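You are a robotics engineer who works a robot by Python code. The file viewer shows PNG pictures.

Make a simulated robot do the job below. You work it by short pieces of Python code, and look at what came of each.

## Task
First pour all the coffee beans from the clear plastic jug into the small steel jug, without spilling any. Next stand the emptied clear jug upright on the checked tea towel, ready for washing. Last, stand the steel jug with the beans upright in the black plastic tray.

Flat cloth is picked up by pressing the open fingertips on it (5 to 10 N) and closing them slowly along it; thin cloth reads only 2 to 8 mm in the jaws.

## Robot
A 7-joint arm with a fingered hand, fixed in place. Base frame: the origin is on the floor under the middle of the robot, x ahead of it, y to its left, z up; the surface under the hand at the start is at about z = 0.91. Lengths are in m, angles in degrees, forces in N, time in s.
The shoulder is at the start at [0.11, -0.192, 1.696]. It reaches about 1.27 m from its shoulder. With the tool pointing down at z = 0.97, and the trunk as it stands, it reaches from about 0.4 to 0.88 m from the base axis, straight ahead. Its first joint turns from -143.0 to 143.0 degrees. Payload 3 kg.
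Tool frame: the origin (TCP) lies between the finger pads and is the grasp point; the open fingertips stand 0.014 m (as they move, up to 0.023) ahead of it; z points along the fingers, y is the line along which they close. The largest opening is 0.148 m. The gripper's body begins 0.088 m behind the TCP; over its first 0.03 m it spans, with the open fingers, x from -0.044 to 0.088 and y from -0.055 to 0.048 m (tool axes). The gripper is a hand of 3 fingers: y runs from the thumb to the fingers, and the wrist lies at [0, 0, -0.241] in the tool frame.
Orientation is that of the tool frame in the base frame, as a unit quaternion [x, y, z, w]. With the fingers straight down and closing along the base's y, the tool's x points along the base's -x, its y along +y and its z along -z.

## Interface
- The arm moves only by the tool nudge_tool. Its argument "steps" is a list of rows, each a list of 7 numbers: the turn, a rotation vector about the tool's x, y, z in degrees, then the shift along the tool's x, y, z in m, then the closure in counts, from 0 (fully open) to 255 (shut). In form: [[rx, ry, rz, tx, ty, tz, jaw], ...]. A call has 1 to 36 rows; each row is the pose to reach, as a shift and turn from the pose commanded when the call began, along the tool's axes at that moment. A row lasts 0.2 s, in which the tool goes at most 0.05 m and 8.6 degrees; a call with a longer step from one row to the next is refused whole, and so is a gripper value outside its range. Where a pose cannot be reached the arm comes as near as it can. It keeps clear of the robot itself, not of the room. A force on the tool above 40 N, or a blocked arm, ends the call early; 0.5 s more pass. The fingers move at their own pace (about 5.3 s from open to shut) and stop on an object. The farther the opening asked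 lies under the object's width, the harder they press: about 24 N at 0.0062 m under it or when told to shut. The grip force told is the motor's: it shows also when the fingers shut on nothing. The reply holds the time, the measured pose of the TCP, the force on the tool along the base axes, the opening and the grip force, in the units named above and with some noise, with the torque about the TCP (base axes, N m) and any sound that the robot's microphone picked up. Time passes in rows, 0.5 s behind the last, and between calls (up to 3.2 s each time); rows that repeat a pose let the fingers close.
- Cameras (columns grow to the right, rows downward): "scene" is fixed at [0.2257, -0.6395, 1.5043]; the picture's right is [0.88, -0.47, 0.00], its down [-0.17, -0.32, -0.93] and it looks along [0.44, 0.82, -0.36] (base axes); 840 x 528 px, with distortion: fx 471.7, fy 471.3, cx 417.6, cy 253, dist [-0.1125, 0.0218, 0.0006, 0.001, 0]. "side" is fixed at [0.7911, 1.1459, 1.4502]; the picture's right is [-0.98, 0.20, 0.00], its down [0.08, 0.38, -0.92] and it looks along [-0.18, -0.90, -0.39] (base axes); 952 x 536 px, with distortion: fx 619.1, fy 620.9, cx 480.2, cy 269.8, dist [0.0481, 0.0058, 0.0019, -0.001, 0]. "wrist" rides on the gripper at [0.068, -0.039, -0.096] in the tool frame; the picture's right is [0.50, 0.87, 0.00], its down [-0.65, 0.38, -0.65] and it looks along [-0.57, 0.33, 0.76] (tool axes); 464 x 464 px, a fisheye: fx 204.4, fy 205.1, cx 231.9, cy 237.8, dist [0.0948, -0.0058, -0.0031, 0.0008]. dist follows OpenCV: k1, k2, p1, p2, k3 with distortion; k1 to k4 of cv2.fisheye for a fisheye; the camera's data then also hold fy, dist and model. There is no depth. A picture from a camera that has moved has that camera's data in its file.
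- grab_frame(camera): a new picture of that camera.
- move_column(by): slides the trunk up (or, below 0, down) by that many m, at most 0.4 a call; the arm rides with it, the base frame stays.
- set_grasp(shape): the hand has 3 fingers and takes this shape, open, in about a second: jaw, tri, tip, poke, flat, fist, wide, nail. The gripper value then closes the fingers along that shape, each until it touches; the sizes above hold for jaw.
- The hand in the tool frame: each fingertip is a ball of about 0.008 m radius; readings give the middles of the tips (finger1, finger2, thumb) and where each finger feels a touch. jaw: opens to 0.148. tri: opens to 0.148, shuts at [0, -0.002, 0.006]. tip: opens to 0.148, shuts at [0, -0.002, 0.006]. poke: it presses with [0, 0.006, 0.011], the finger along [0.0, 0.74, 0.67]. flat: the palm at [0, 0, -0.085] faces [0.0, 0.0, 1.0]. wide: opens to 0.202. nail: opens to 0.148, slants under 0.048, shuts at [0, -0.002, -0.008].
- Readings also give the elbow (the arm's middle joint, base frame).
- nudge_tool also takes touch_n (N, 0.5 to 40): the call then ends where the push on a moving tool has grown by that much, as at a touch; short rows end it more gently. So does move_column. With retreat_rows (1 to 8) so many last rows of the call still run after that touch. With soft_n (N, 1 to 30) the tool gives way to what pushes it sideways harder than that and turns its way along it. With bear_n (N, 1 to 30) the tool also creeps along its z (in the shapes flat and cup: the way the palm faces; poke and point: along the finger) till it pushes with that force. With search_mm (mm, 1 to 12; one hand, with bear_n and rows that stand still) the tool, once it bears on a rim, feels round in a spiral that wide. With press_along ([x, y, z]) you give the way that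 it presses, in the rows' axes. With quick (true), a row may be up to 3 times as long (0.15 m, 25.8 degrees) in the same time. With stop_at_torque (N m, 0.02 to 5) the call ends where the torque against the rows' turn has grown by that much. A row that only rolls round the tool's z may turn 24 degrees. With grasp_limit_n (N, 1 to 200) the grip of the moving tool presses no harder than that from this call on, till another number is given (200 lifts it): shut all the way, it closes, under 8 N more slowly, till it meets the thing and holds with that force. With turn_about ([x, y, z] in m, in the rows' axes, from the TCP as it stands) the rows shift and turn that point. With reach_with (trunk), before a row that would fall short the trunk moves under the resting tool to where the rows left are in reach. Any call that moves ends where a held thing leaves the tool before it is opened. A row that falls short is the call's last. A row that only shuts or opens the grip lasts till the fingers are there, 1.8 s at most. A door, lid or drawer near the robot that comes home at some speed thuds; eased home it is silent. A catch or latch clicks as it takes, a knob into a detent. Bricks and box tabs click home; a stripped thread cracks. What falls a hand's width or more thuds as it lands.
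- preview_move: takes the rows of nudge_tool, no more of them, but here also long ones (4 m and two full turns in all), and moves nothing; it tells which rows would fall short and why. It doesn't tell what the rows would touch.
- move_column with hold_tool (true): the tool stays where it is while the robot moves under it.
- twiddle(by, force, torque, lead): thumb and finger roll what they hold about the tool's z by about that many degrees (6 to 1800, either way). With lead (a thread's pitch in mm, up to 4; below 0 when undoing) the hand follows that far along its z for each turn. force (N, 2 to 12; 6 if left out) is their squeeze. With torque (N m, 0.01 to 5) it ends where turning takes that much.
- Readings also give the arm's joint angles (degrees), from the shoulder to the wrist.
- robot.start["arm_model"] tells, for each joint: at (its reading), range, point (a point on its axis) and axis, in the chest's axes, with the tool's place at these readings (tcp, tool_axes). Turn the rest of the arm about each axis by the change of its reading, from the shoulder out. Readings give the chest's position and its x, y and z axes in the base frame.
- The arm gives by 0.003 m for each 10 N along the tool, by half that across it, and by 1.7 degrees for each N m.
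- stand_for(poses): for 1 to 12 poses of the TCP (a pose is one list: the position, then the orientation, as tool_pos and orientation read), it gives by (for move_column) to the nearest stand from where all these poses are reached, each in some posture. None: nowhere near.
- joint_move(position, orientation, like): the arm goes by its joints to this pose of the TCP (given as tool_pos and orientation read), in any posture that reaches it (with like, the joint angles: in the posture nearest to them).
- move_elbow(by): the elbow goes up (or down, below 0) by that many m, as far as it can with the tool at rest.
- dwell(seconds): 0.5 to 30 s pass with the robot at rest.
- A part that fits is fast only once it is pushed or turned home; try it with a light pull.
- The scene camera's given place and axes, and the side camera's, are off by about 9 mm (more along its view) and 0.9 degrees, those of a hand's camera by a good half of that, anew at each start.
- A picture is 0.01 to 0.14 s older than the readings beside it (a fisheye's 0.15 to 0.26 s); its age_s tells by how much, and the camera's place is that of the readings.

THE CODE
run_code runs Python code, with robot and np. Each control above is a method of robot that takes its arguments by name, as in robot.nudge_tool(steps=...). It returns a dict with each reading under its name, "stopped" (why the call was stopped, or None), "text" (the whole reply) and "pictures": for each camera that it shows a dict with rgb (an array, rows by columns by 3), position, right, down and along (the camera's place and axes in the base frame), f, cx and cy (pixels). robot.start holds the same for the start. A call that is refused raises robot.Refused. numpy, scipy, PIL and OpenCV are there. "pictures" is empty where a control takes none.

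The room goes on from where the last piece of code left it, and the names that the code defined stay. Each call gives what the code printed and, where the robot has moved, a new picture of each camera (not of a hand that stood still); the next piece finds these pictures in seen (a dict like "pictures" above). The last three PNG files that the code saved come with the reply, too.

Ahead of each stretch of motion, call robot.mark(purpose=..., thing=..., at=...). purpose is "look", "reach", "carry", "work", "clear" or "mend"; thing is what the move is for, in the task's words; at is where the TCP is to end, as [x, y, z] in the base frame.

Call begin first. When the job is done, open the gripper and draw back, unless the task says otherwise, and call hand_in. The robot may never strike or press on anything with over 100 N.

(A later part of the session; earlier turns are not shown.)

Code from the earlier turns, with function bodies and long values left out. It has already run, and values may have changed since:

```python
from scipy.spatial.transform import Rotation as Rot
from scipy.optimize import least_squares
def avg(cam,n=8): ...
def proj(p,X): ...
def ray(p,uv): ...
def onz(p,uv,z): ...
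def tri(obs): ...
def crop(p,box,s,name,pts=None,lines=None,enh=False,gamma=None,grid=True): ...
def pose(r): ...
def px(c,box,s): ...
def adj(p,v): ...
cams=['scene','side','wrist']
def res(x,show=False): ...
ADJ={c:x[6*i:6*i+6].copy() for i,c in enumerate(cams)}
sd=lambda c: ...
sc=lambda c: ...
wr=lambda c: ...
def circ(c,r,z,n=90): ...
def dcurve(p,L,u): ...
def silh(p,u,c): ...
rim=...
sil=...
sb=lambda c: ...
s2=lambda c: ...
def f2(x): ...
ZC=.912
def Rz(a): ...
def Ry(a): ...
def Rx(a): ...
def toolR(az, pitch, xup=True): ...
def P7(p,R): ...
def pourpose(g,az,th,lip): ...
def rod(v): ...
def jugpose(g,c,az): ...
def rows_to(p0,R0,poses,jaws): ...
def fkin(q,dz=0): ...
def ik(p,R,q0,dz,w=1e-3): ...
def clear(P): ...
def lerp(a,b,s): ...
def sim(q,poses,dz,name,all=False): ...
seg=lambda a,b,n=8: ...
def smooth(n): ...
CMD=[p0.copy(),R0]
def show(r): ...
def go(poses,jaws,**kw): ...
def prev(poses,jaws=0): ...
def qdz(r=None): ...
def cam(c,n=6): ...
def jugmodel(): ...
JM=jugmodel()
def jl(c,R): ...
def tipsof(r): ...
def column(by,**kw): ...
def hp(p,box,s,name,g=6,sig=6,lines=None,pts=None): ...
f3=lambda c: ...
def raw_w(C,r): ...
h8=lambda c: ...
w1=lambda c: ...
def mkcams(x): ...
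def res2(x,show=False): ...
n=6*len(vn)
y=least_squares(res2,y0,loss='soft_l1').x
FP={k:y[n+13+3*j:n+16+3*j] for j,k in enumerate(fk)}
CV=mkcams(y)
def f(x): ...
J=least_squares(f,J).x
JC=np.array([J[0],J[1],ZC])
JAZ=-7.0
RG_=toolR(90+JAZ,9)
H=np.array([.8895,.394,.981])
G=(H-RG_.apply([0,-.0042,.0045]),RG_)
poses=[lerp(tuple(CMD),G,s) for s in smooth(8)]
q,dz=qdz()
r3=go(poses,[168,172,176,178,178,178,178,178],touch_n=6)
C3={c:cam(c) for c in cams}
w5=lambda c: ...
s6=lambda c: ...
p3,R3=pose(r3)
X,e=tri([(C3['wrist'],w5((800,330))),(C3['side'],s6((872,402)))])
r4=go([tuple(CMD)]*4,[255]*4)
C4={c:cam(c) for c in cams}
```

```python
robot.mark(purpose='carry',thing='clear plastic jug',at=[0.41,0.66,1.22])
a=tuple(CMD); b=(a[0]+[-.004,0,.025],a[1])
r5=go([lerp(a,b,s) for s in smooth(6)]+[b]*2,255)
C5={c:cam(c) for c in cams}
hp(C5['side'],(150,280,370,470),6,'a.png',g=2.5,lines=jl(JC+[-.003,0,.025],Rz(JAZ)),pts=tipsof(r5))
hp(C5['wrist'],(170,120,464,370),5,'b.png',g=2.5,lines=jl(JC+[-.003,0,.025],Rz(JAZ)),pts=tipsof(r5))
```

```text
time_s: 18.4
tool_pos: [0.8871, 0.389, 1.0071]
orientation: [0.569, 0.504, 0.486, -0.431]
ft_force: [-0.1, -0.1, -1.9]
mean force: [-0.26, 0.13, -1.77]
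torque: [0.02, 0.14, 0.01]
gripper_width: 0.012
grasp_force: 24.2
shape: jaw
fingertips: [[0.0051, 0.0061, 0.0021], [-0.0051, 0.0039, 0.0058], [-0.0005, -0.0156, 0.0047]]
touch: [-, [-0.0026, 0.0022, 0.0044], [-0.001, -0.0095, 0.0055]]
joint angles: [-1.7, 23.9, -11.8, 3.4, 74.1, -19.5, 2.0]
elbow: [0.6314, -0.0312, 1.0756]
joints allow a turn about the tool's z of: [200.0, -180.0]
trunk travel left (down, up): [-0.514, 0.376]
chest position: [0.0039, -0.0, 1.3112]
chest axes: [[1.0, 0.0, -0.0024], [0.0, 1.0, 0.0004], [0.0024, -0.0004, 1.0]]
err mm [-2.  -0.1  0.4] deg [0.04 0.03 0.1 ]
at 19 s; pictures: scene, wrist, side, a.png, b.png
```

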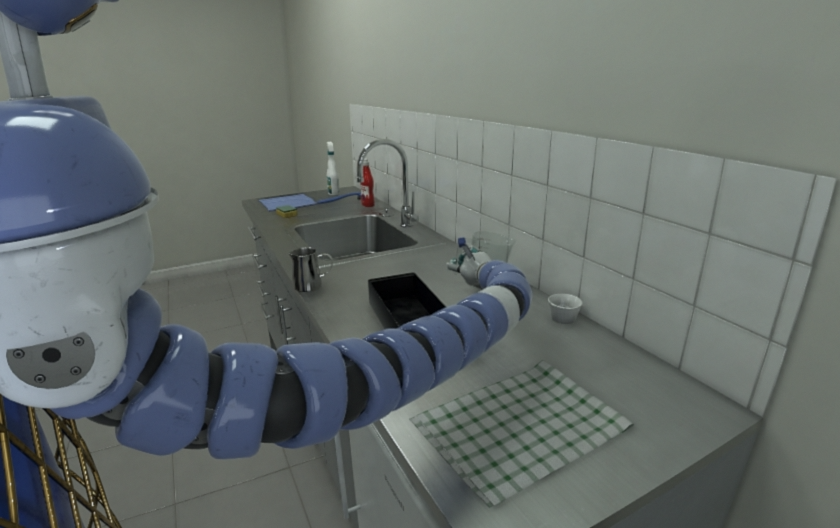

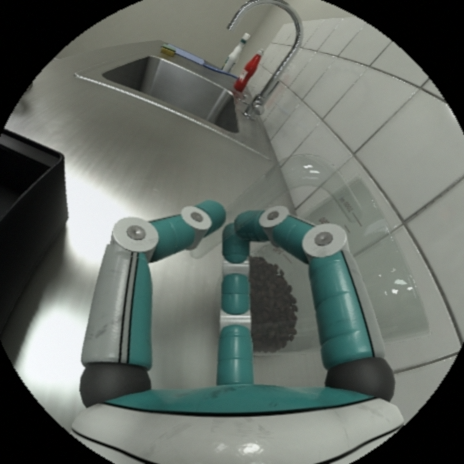

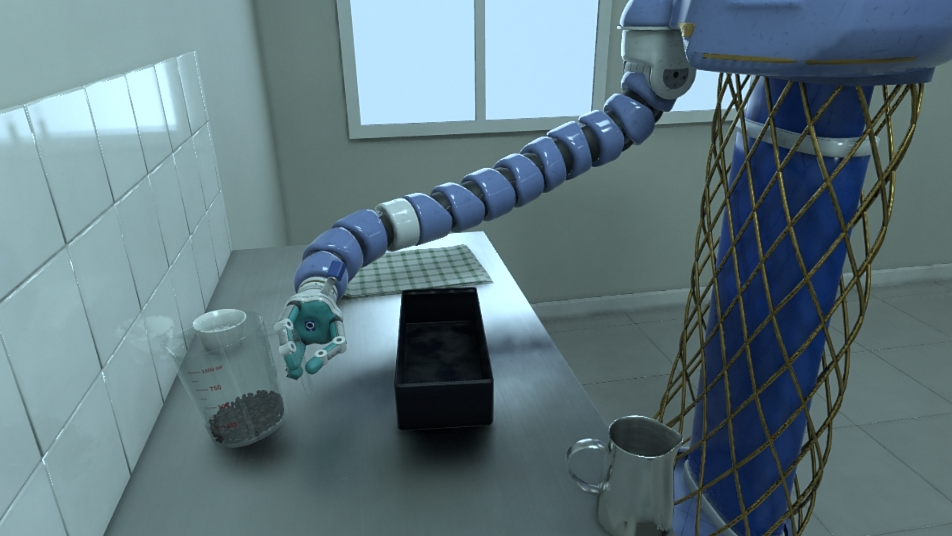

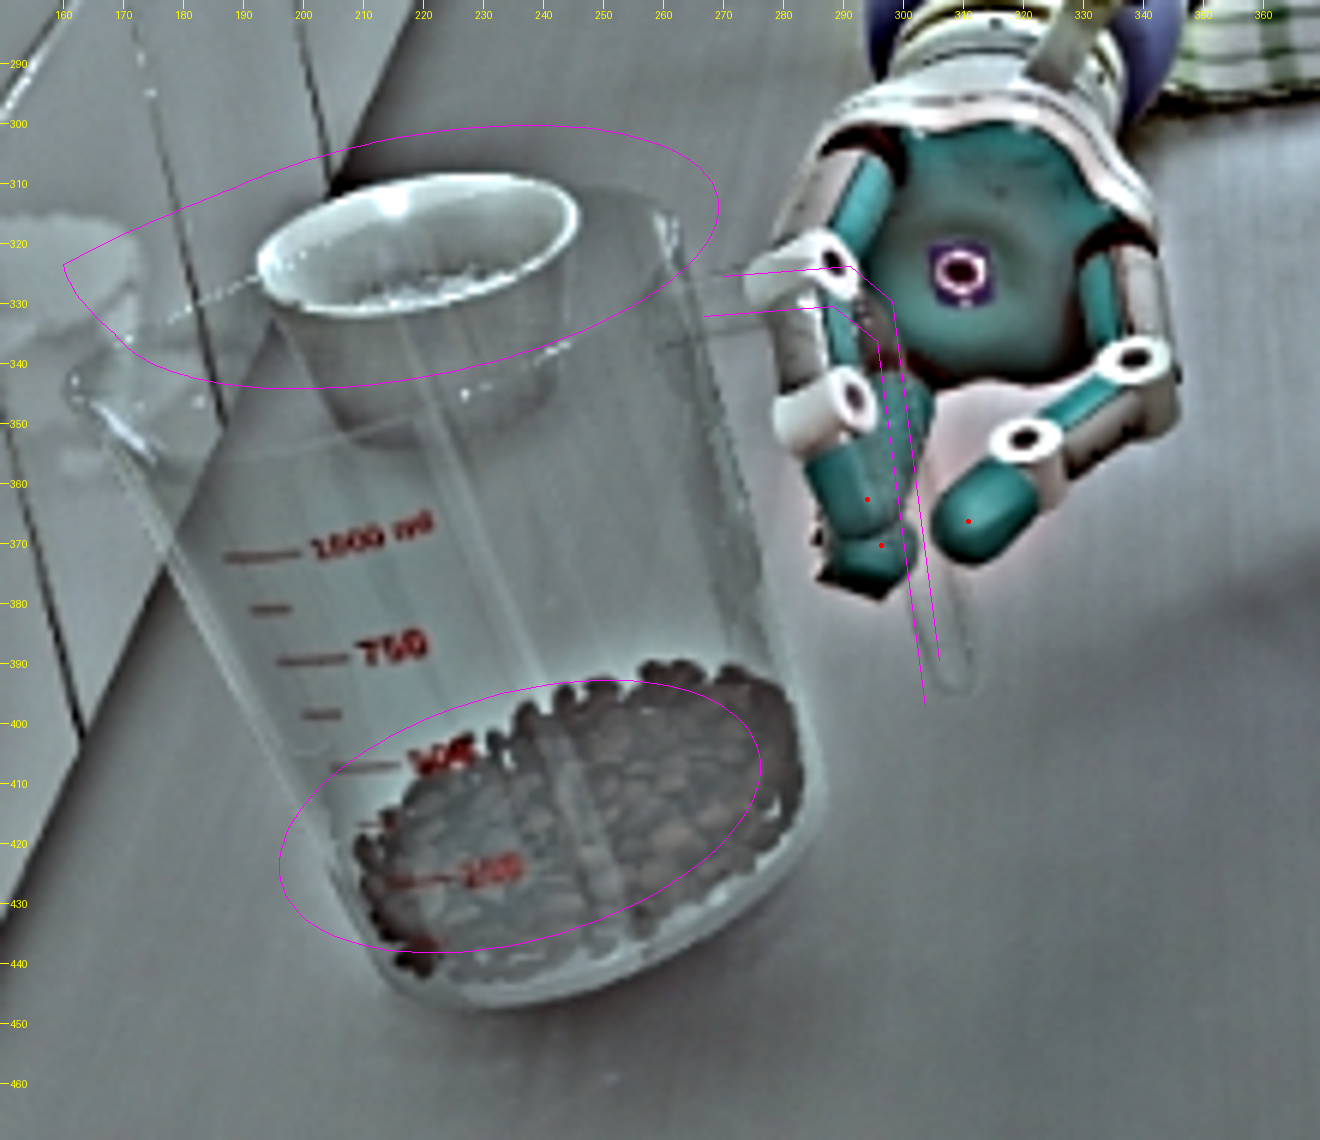

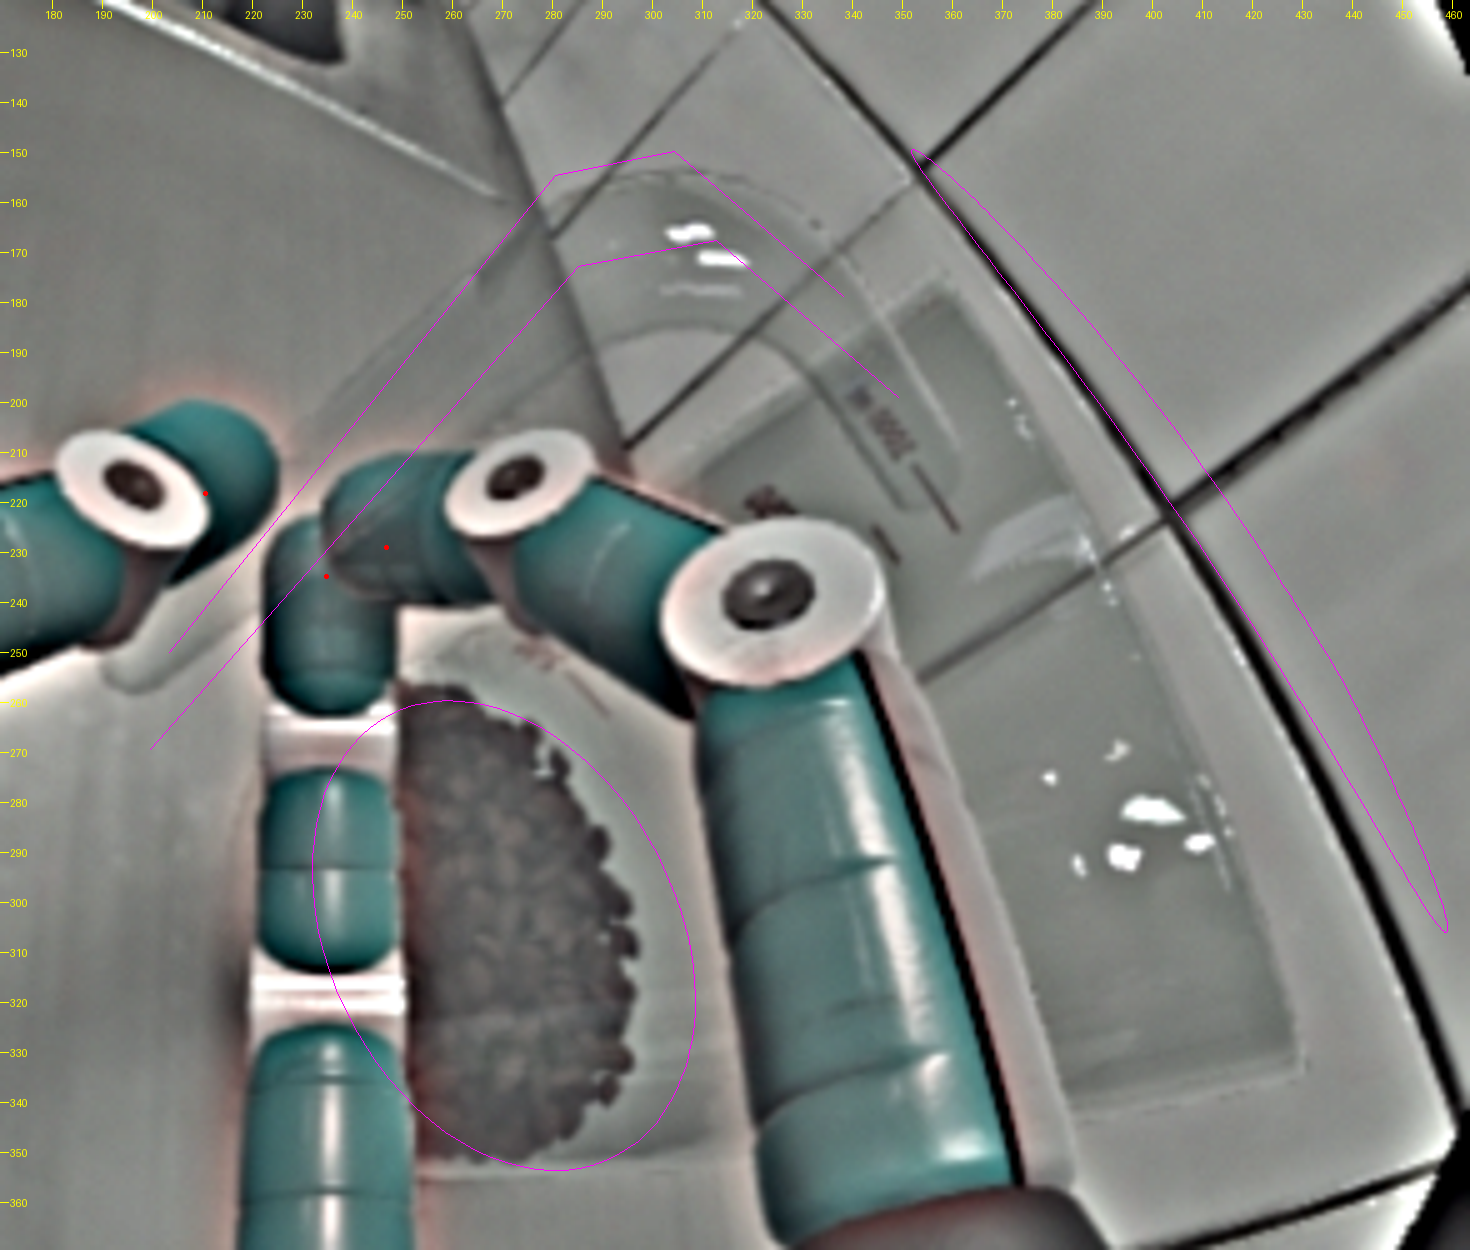

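```python
RJ0=Rz(JAZ)
def oncone(p,u):
    v=ray(p,u);o=p['position']; ts=np.linspace(.6,1.1,5001); X=o+ts[:,None]*v
    d=np.hypot(X[:,0]-J[0],X[:,1]-J[1])-(J[4]+J[5]*(X[:,2]-.912)); i=np.argmax(d<0); return RJ0.inv().apply(X[i]-JC)
MK={k:oncone(CV['side'],sd(c)) for k,c in {'1000a':(332,634),'1000b':(443,642),'875a':(350,700),'875b':(410,708),'750a':(370,772),'750b':(476,780),'625a':(390,843),'625b':(446,852),'ml':(626,614),'t750':(540,775)}.items()}
MK['spout']=RJ0.inv().apply(FP['spout']-JC); MK['hb']=RJ0.inv().apply(FP['hb']-JC); MK['hk']=RJ0.inv().apply(FP['hk']-JC)
for k,v in MK.items(): print(k,v,np.degrees(np.arctan2(v[1],v[0])).round(1))
def fitjug(C,obs,rims,c0,R0_):
    def f(x):
        c=c0+x[:3]; R=Rot.from_rotvec(x[3:])*R0_; r=[]
        for cn,k,u in obs: r+=list(proj(C[cn],c+R.apply(MK[k]))[0]-u)
        for cn,u in rims: r.append(dcurve(C[cn],c+R.apply(JM[0]),u))
        return r
    s=least_squares(f,np.zeros(6),loss='soft_l1',x_scale=[.01]*3+[.1]*3); print('res',np.round(s.fun,1))
    return c0+s.x[:3],Rot.from_rotvec(s.x[3:])*R0_
def report(c,R,r):
    p,Rt=pose(r)
    print('base',c,'az,tilt,roll',R.as_euler('ZXY',degrees=True)[[0,2,1]].round(1),'lip',c+R.apply(MK['spout']),'lowest',(c+R.apply(JM[1]))[:,2].min())
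    g=(R.inv().apply(p-c),R.inv()*Rt); print('tcp in jug',g[0],'turn in hand',(g[1].inv()*toolR(90,9)).as_rotvec(degrees=True).round(1)); return g
w5=lambda c:px(c,(170,120),5)
obs=[('side',k,s6(c)) for k,c in {'1000a':(225,556),'1000b':(302,553),'875a':(252,609),'875b':(292,608),'750a':(277,662),'750b':(350,659),'625a':(302,714),'625b':(341,714),'ml':(432,521),'t750':(392,650),'spout':(68,382),'hb':(952,680)}.items()]
obs+=[('wrist',k,w5(c)) for k,c in {'1000a':(959,531),'1000b':(917,465),'875a':(899,562),'875b':(873,525),'ml':(853,390),'spout':(1300,1068),'hb':(140,665)}.items()]
c5,RJ5=fitjug(C5,obs,[],JC,RJ0); g5=report(c5,RJ5,r5)
hp(C5['side'],(150,280,370,470),6,'a.png',g=2.5,lines=jl(c5,RJ5))
hp(C5['wrist'],(170,120,464,370),5,'b.png',g=2.5,lines=jl(c5,RJ5))
```

```text
1000a [0.0236 0.0516 0.117 ] 65.4
1000b [0.0058 0.0564 0.1175] 84.1
875a [0.0232 0.051  0.1047] 65.5
875b [0.0133 0.0545 0.1049] 76.3
750a [0.0228 0.0504 0.0912] 65.7
750b [0.0056 0.0551 0.0916] 84.2
625a [0.0223 0.0498 0.0776] 65.9
625b [0.0129 0.0531 0.0775] 76.3
ml [-0.0201  0.0531  0.1185] 110.8
t750 [-0.0039  0.0552  0.0919] 94.1
spout [0.0717 0.0004 0.1413] 0.3
hb [-0.092   0.001   0.0295] 179.4
hk [-0.0927 -0.0004  0.1251] -179.7
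res [  0.2   0.1   0.3  -0.2  -0.5  -0.5  -0.2  -0.3  -0.5  -0.3  -0.3  -0.5  -0.5  -0.1  -0.5   0.1   0.5  -0.8   0.3  -0.6  -1.6  -1.    0.1   0.3  -0.8   0.8  -1.4   0.1
   0.3   0.8   0.2   0.4  -0.3   0.1 -13.9 -52.2  -0.4  -0.6]
base [0.9647 0.3843 0.9225] az,tilt,roll [-9.   9.1  1.6] lip [1.0563 0.3665 1.0506] lowest 0.9143184543745304
tcp in jug [-0.0899 -0.0051  0.0714] turn in hand [-0.5  1.8  9.3]
at 19 s; pictures: a.png, b.png
```

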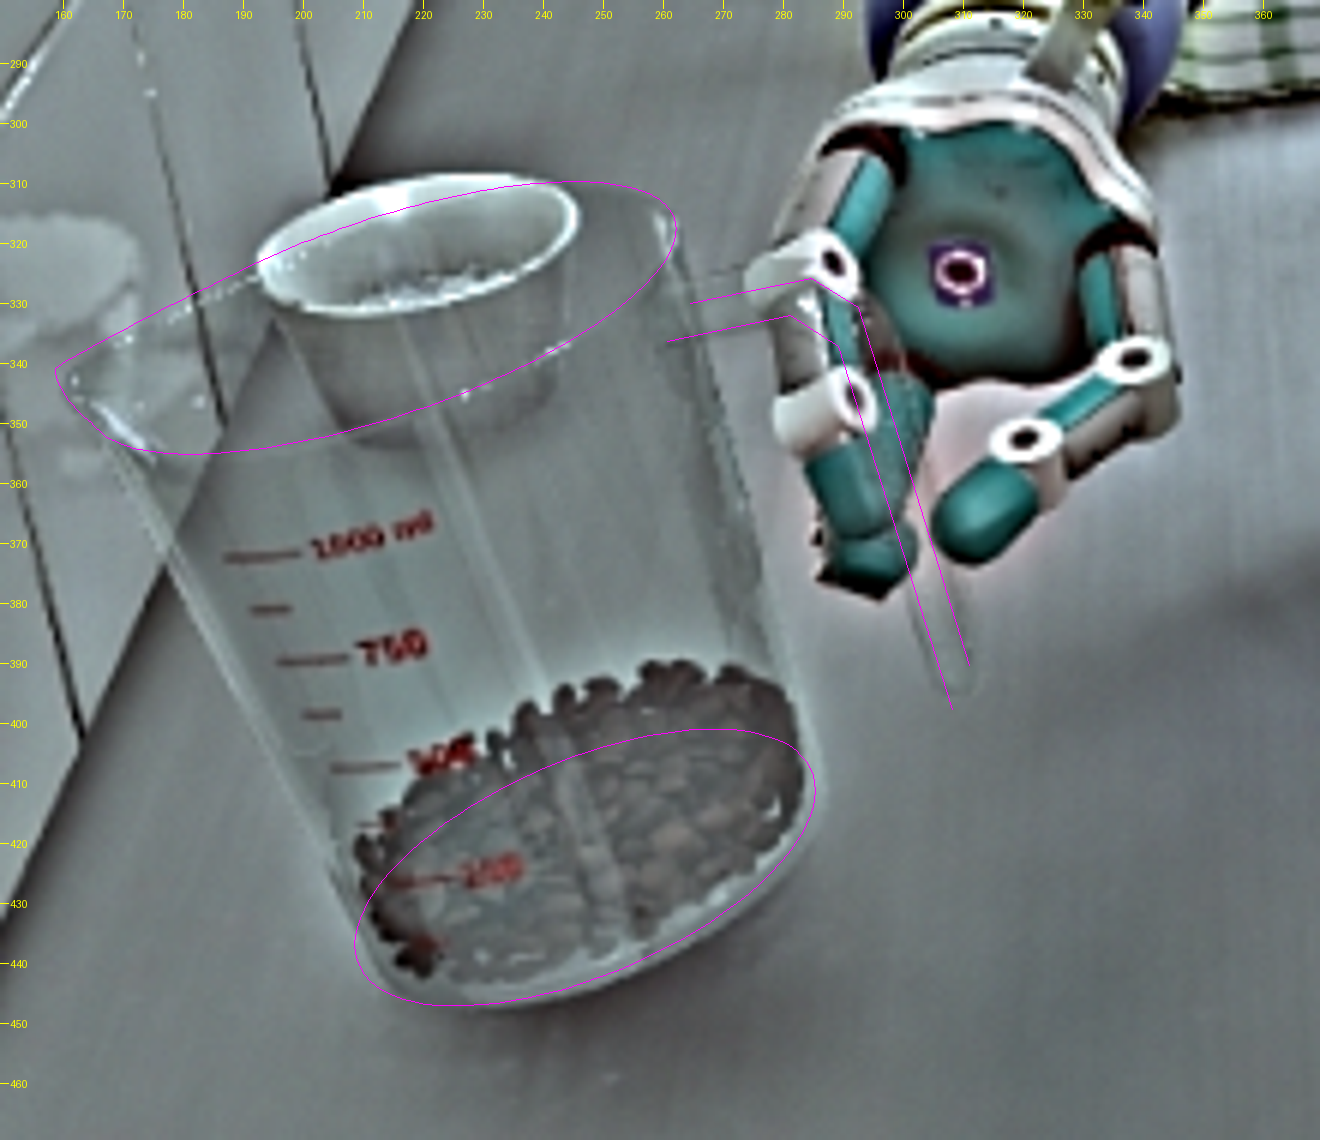

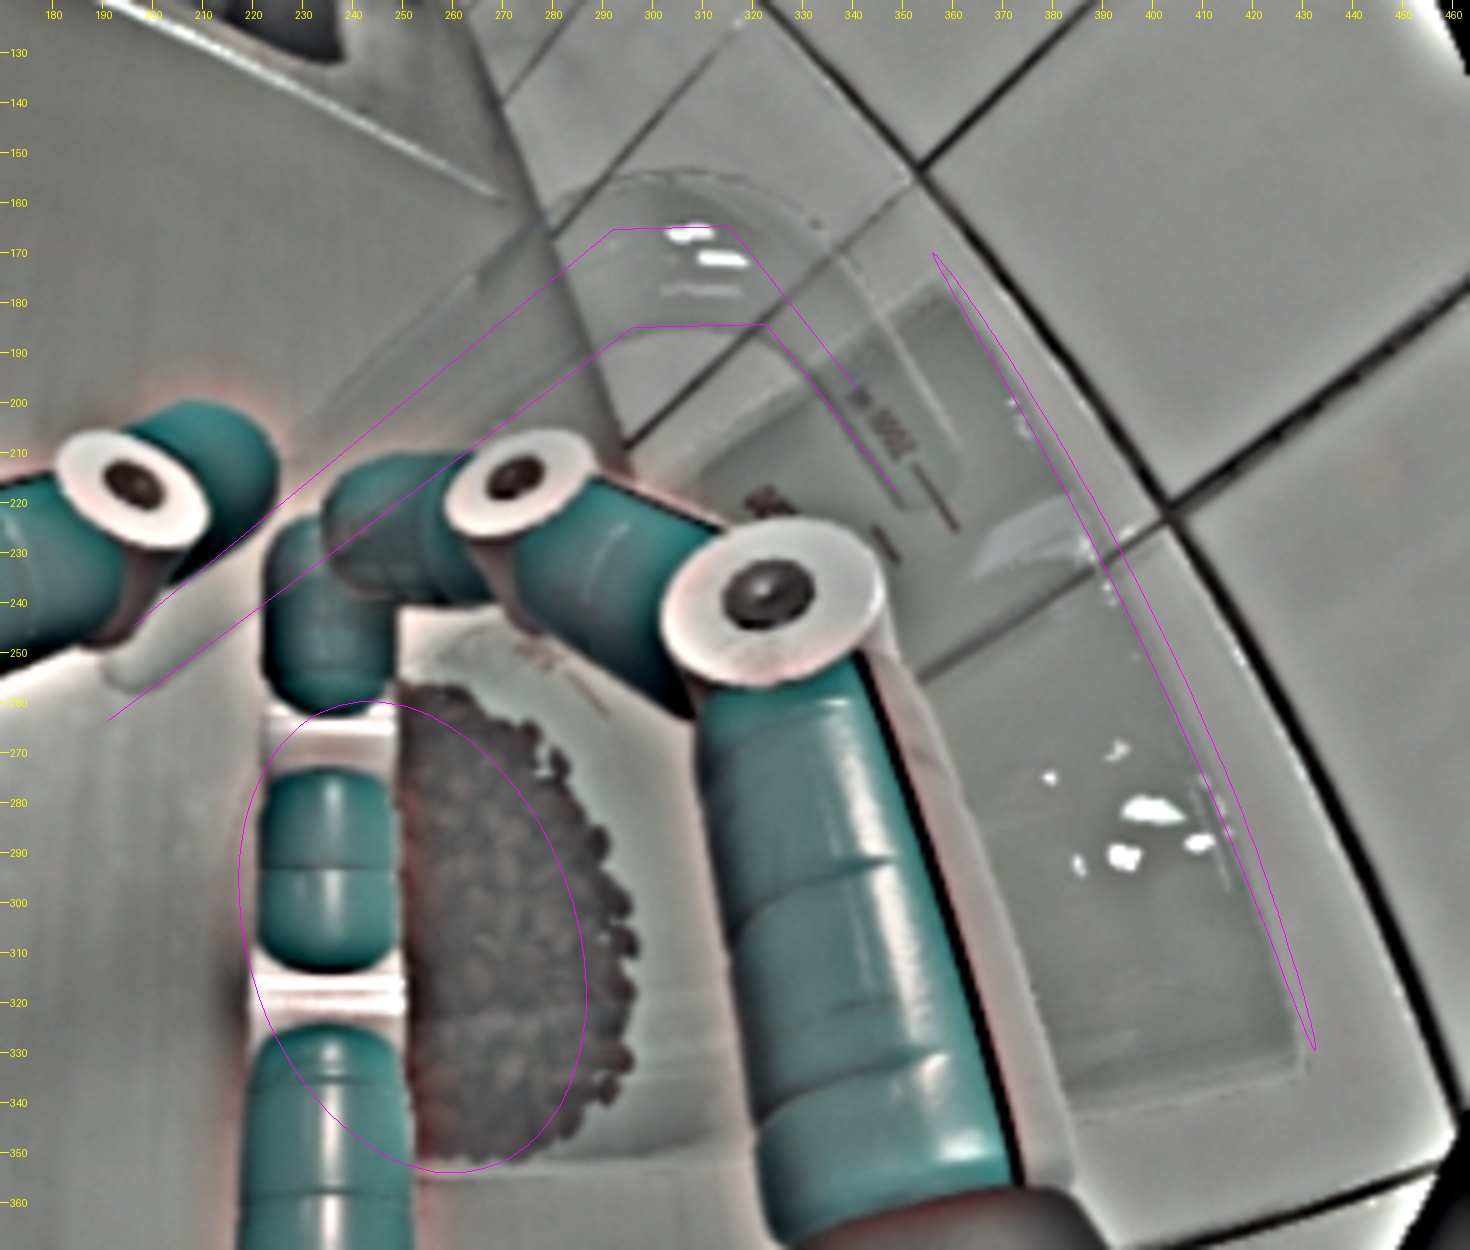

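```python
r6=column(.05)
C6={c:cam(c) for c in cams}
def jug_from(g,r):
    p,Rt=pose(r); R=Rt*g[1].inv(); return p-R.apply(g[0]),R
hp(C6['side'],(140,250,370,440),6,'a.png',g=2.5,lines=jl(*jug_from(g5,r6)),pts=tipsof(r6))
hp(C6['wrist'],(170,120,464,370),5,'b.png',g=2.5,lines=jl(*jug_from(g5,r6)),pts=tipsof(r6))
```

```text
time_s: 20.0
tool_pos: [0.8867, 0.3879, 1.0574]
orientation: [0.569, 0.503, 0.487, -0.431]
ft_force: [0.5, -0.2, -0.8]
torque: [0.03, 0.19, -0.02]
gripper_width: 0.0117
grasp_force: 23.8
shape: jaw
fingertips: [[0.0012, 0.0068, 0.0017], [-0.0075, 0.0039, 0.0054], [-0.0005, -0.0156, 0.0047]]
touch: [[0.022, 0.0093, -0.008], [-0.0045, 0.0017, 0.0051], [-0.0024, -0.0105, 0.0053]]
joint angles: [-1.0, 24.1, -12.3, 3.2, 74.3, -19.3, 1.5]
elbow: [0.6287, -0.0329, 1.1227]
trunk travel left (down, up): [-0.564, 0.326]
chest position: [0.0029, -0.0002, 1.3588]
chest axes: [[1.0, -0.0001, -0.0025], [0.0001, 1.0, 0.0004], [0.0025, -0.0004, 1.0]]
err mm [-2.4 -1.2  0.7] deg [ 0.15  0.01 -0.02]
at 20 s; pictures: scene, wrist, side, a.png, b.png
```

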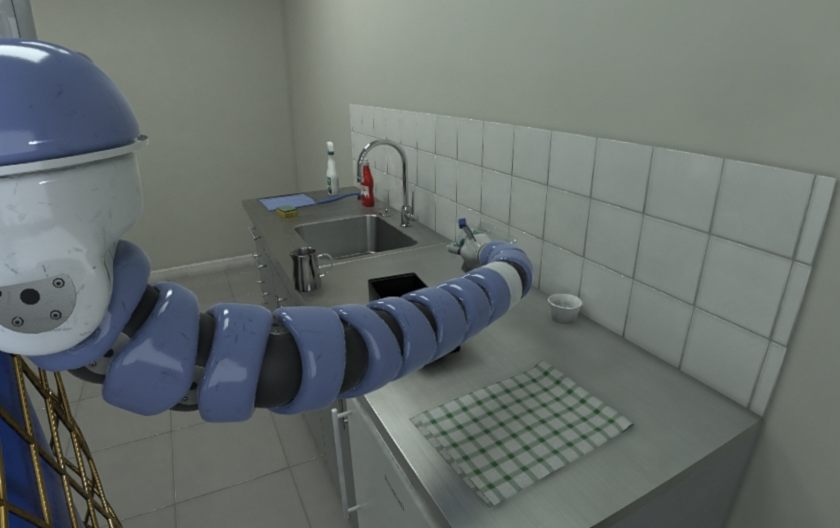

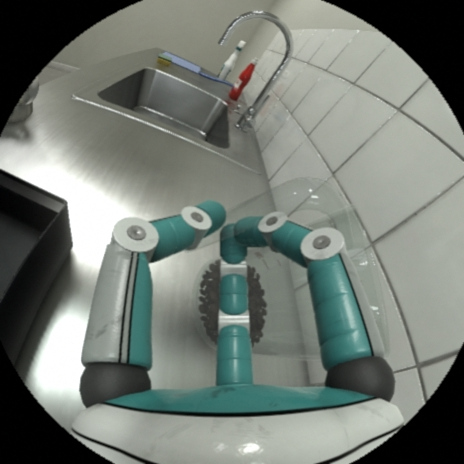

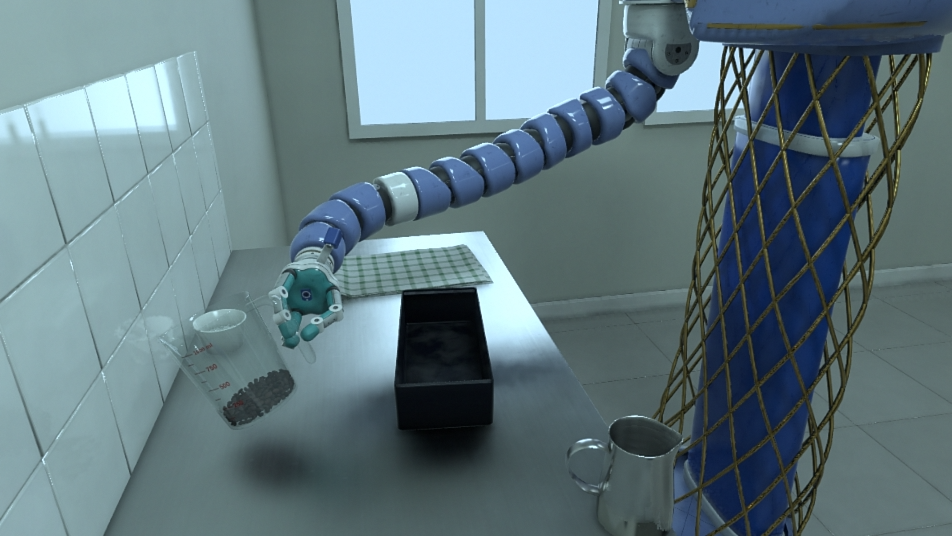

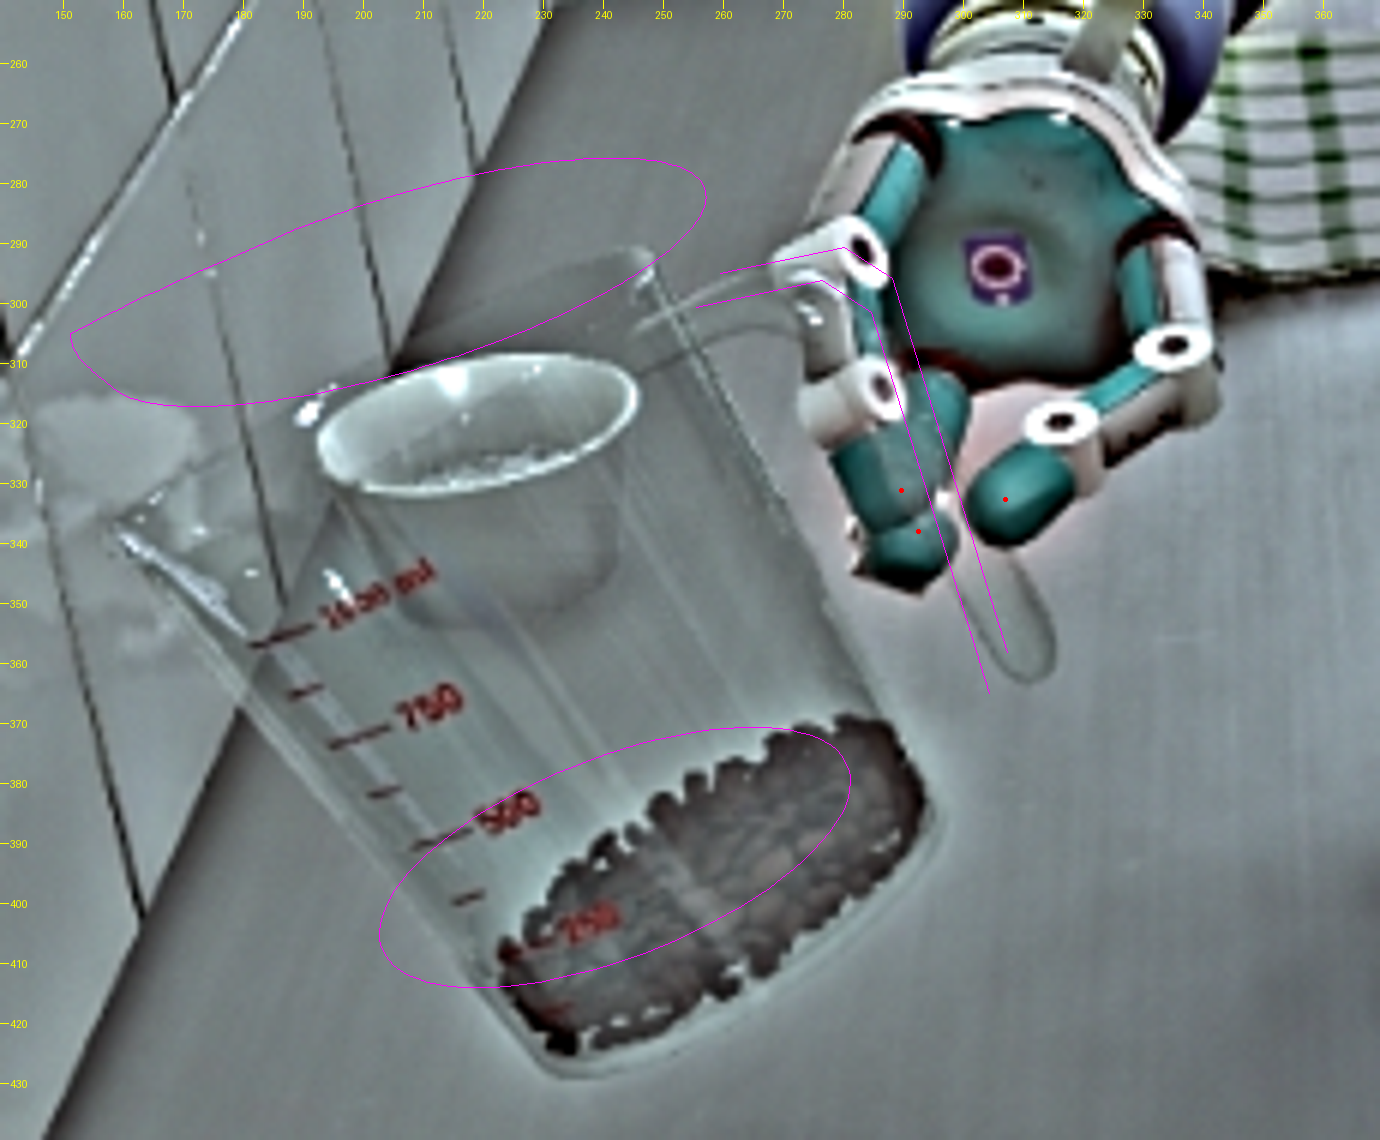

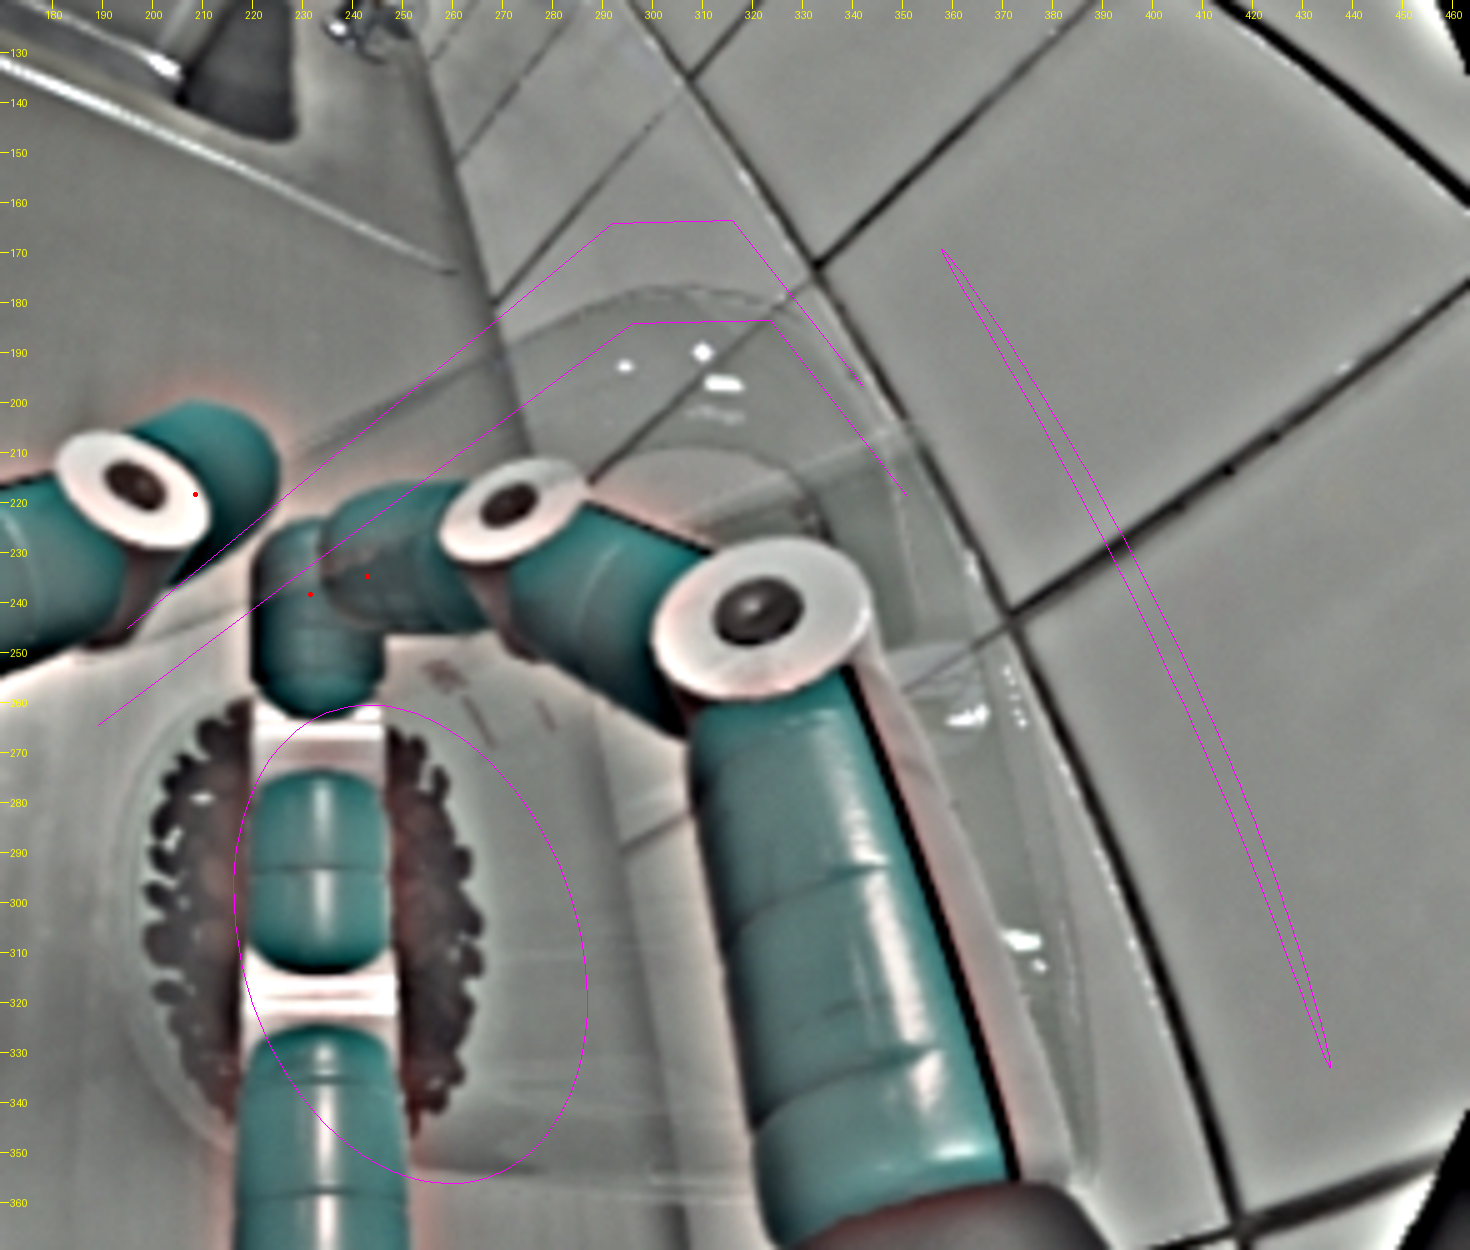

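```python
s6=lambda c:px(c,(140,250),6)
obs=[('side',k,s6(c)) for k,c in {'1000a':(250,646),'1000b':(315,628),'875a':(288,696),'875b':(324,688),'750a':(329,747),'750b':(390,727),'625a':(369,797),'625b':(401,790),'ml':(434,568),'t750':(430,708),'spout':(112,522),'hb':(1025,660)}.items()]
obs+=[('wrist',k,w5(c)) for k,c in {'hk':(690,370)}.items()]
c6,RJ6=fitjug(C6,obs,[('side',s6(c)) for c in [(310,412),(450,318),(560,270),(640,250),(650,275),(155,498)]]+[('wrist',w5(c)) for c in [(972,568),(1010,680),(1022,720),(1080,1000)]],*jug_from(g5,r6)); g6=report(c6,RJ6,r6)
hp(C6['side'],(140,250,370,440),6,'a.png',g=2.5,lines=jl(c6,RJ6))
hp(C6['wrist'],(170,120,464,370),5,'b.png',g=2.5,lines=jl(c6,RJ6))
hp(C6['scene'],(435,200,535,290),12,'c.png',g=3,lines=jl(c6,RJ6))
```

```text
res [ 0.7  0.5  0.4 -0.2  0.3  0.  -0.1 -0.3  0.   0.   0.  -0.  -0.1  0.2 -0.1  0.  -0.2  0.1 -0.1  0.2  0.1  0.5  1.1  2.7  4.9 -0.2  2.9  0.3  0.2  0.2  0.4  1.5  0.4
  0.4  0.6  0.3]
base [0.9415 0.3879 0.9521] az,tilt,roll [-12.8  23.6   3.1] lip [1.0596 0.356  1.0528] lowest 0.9316979063724364
tcp in jug [-0.0914 -0.0064  0.0756] turn in hand [-1.3  4.1 23.9]
at 20 s; pictures: a.png, b.png, c.png
```

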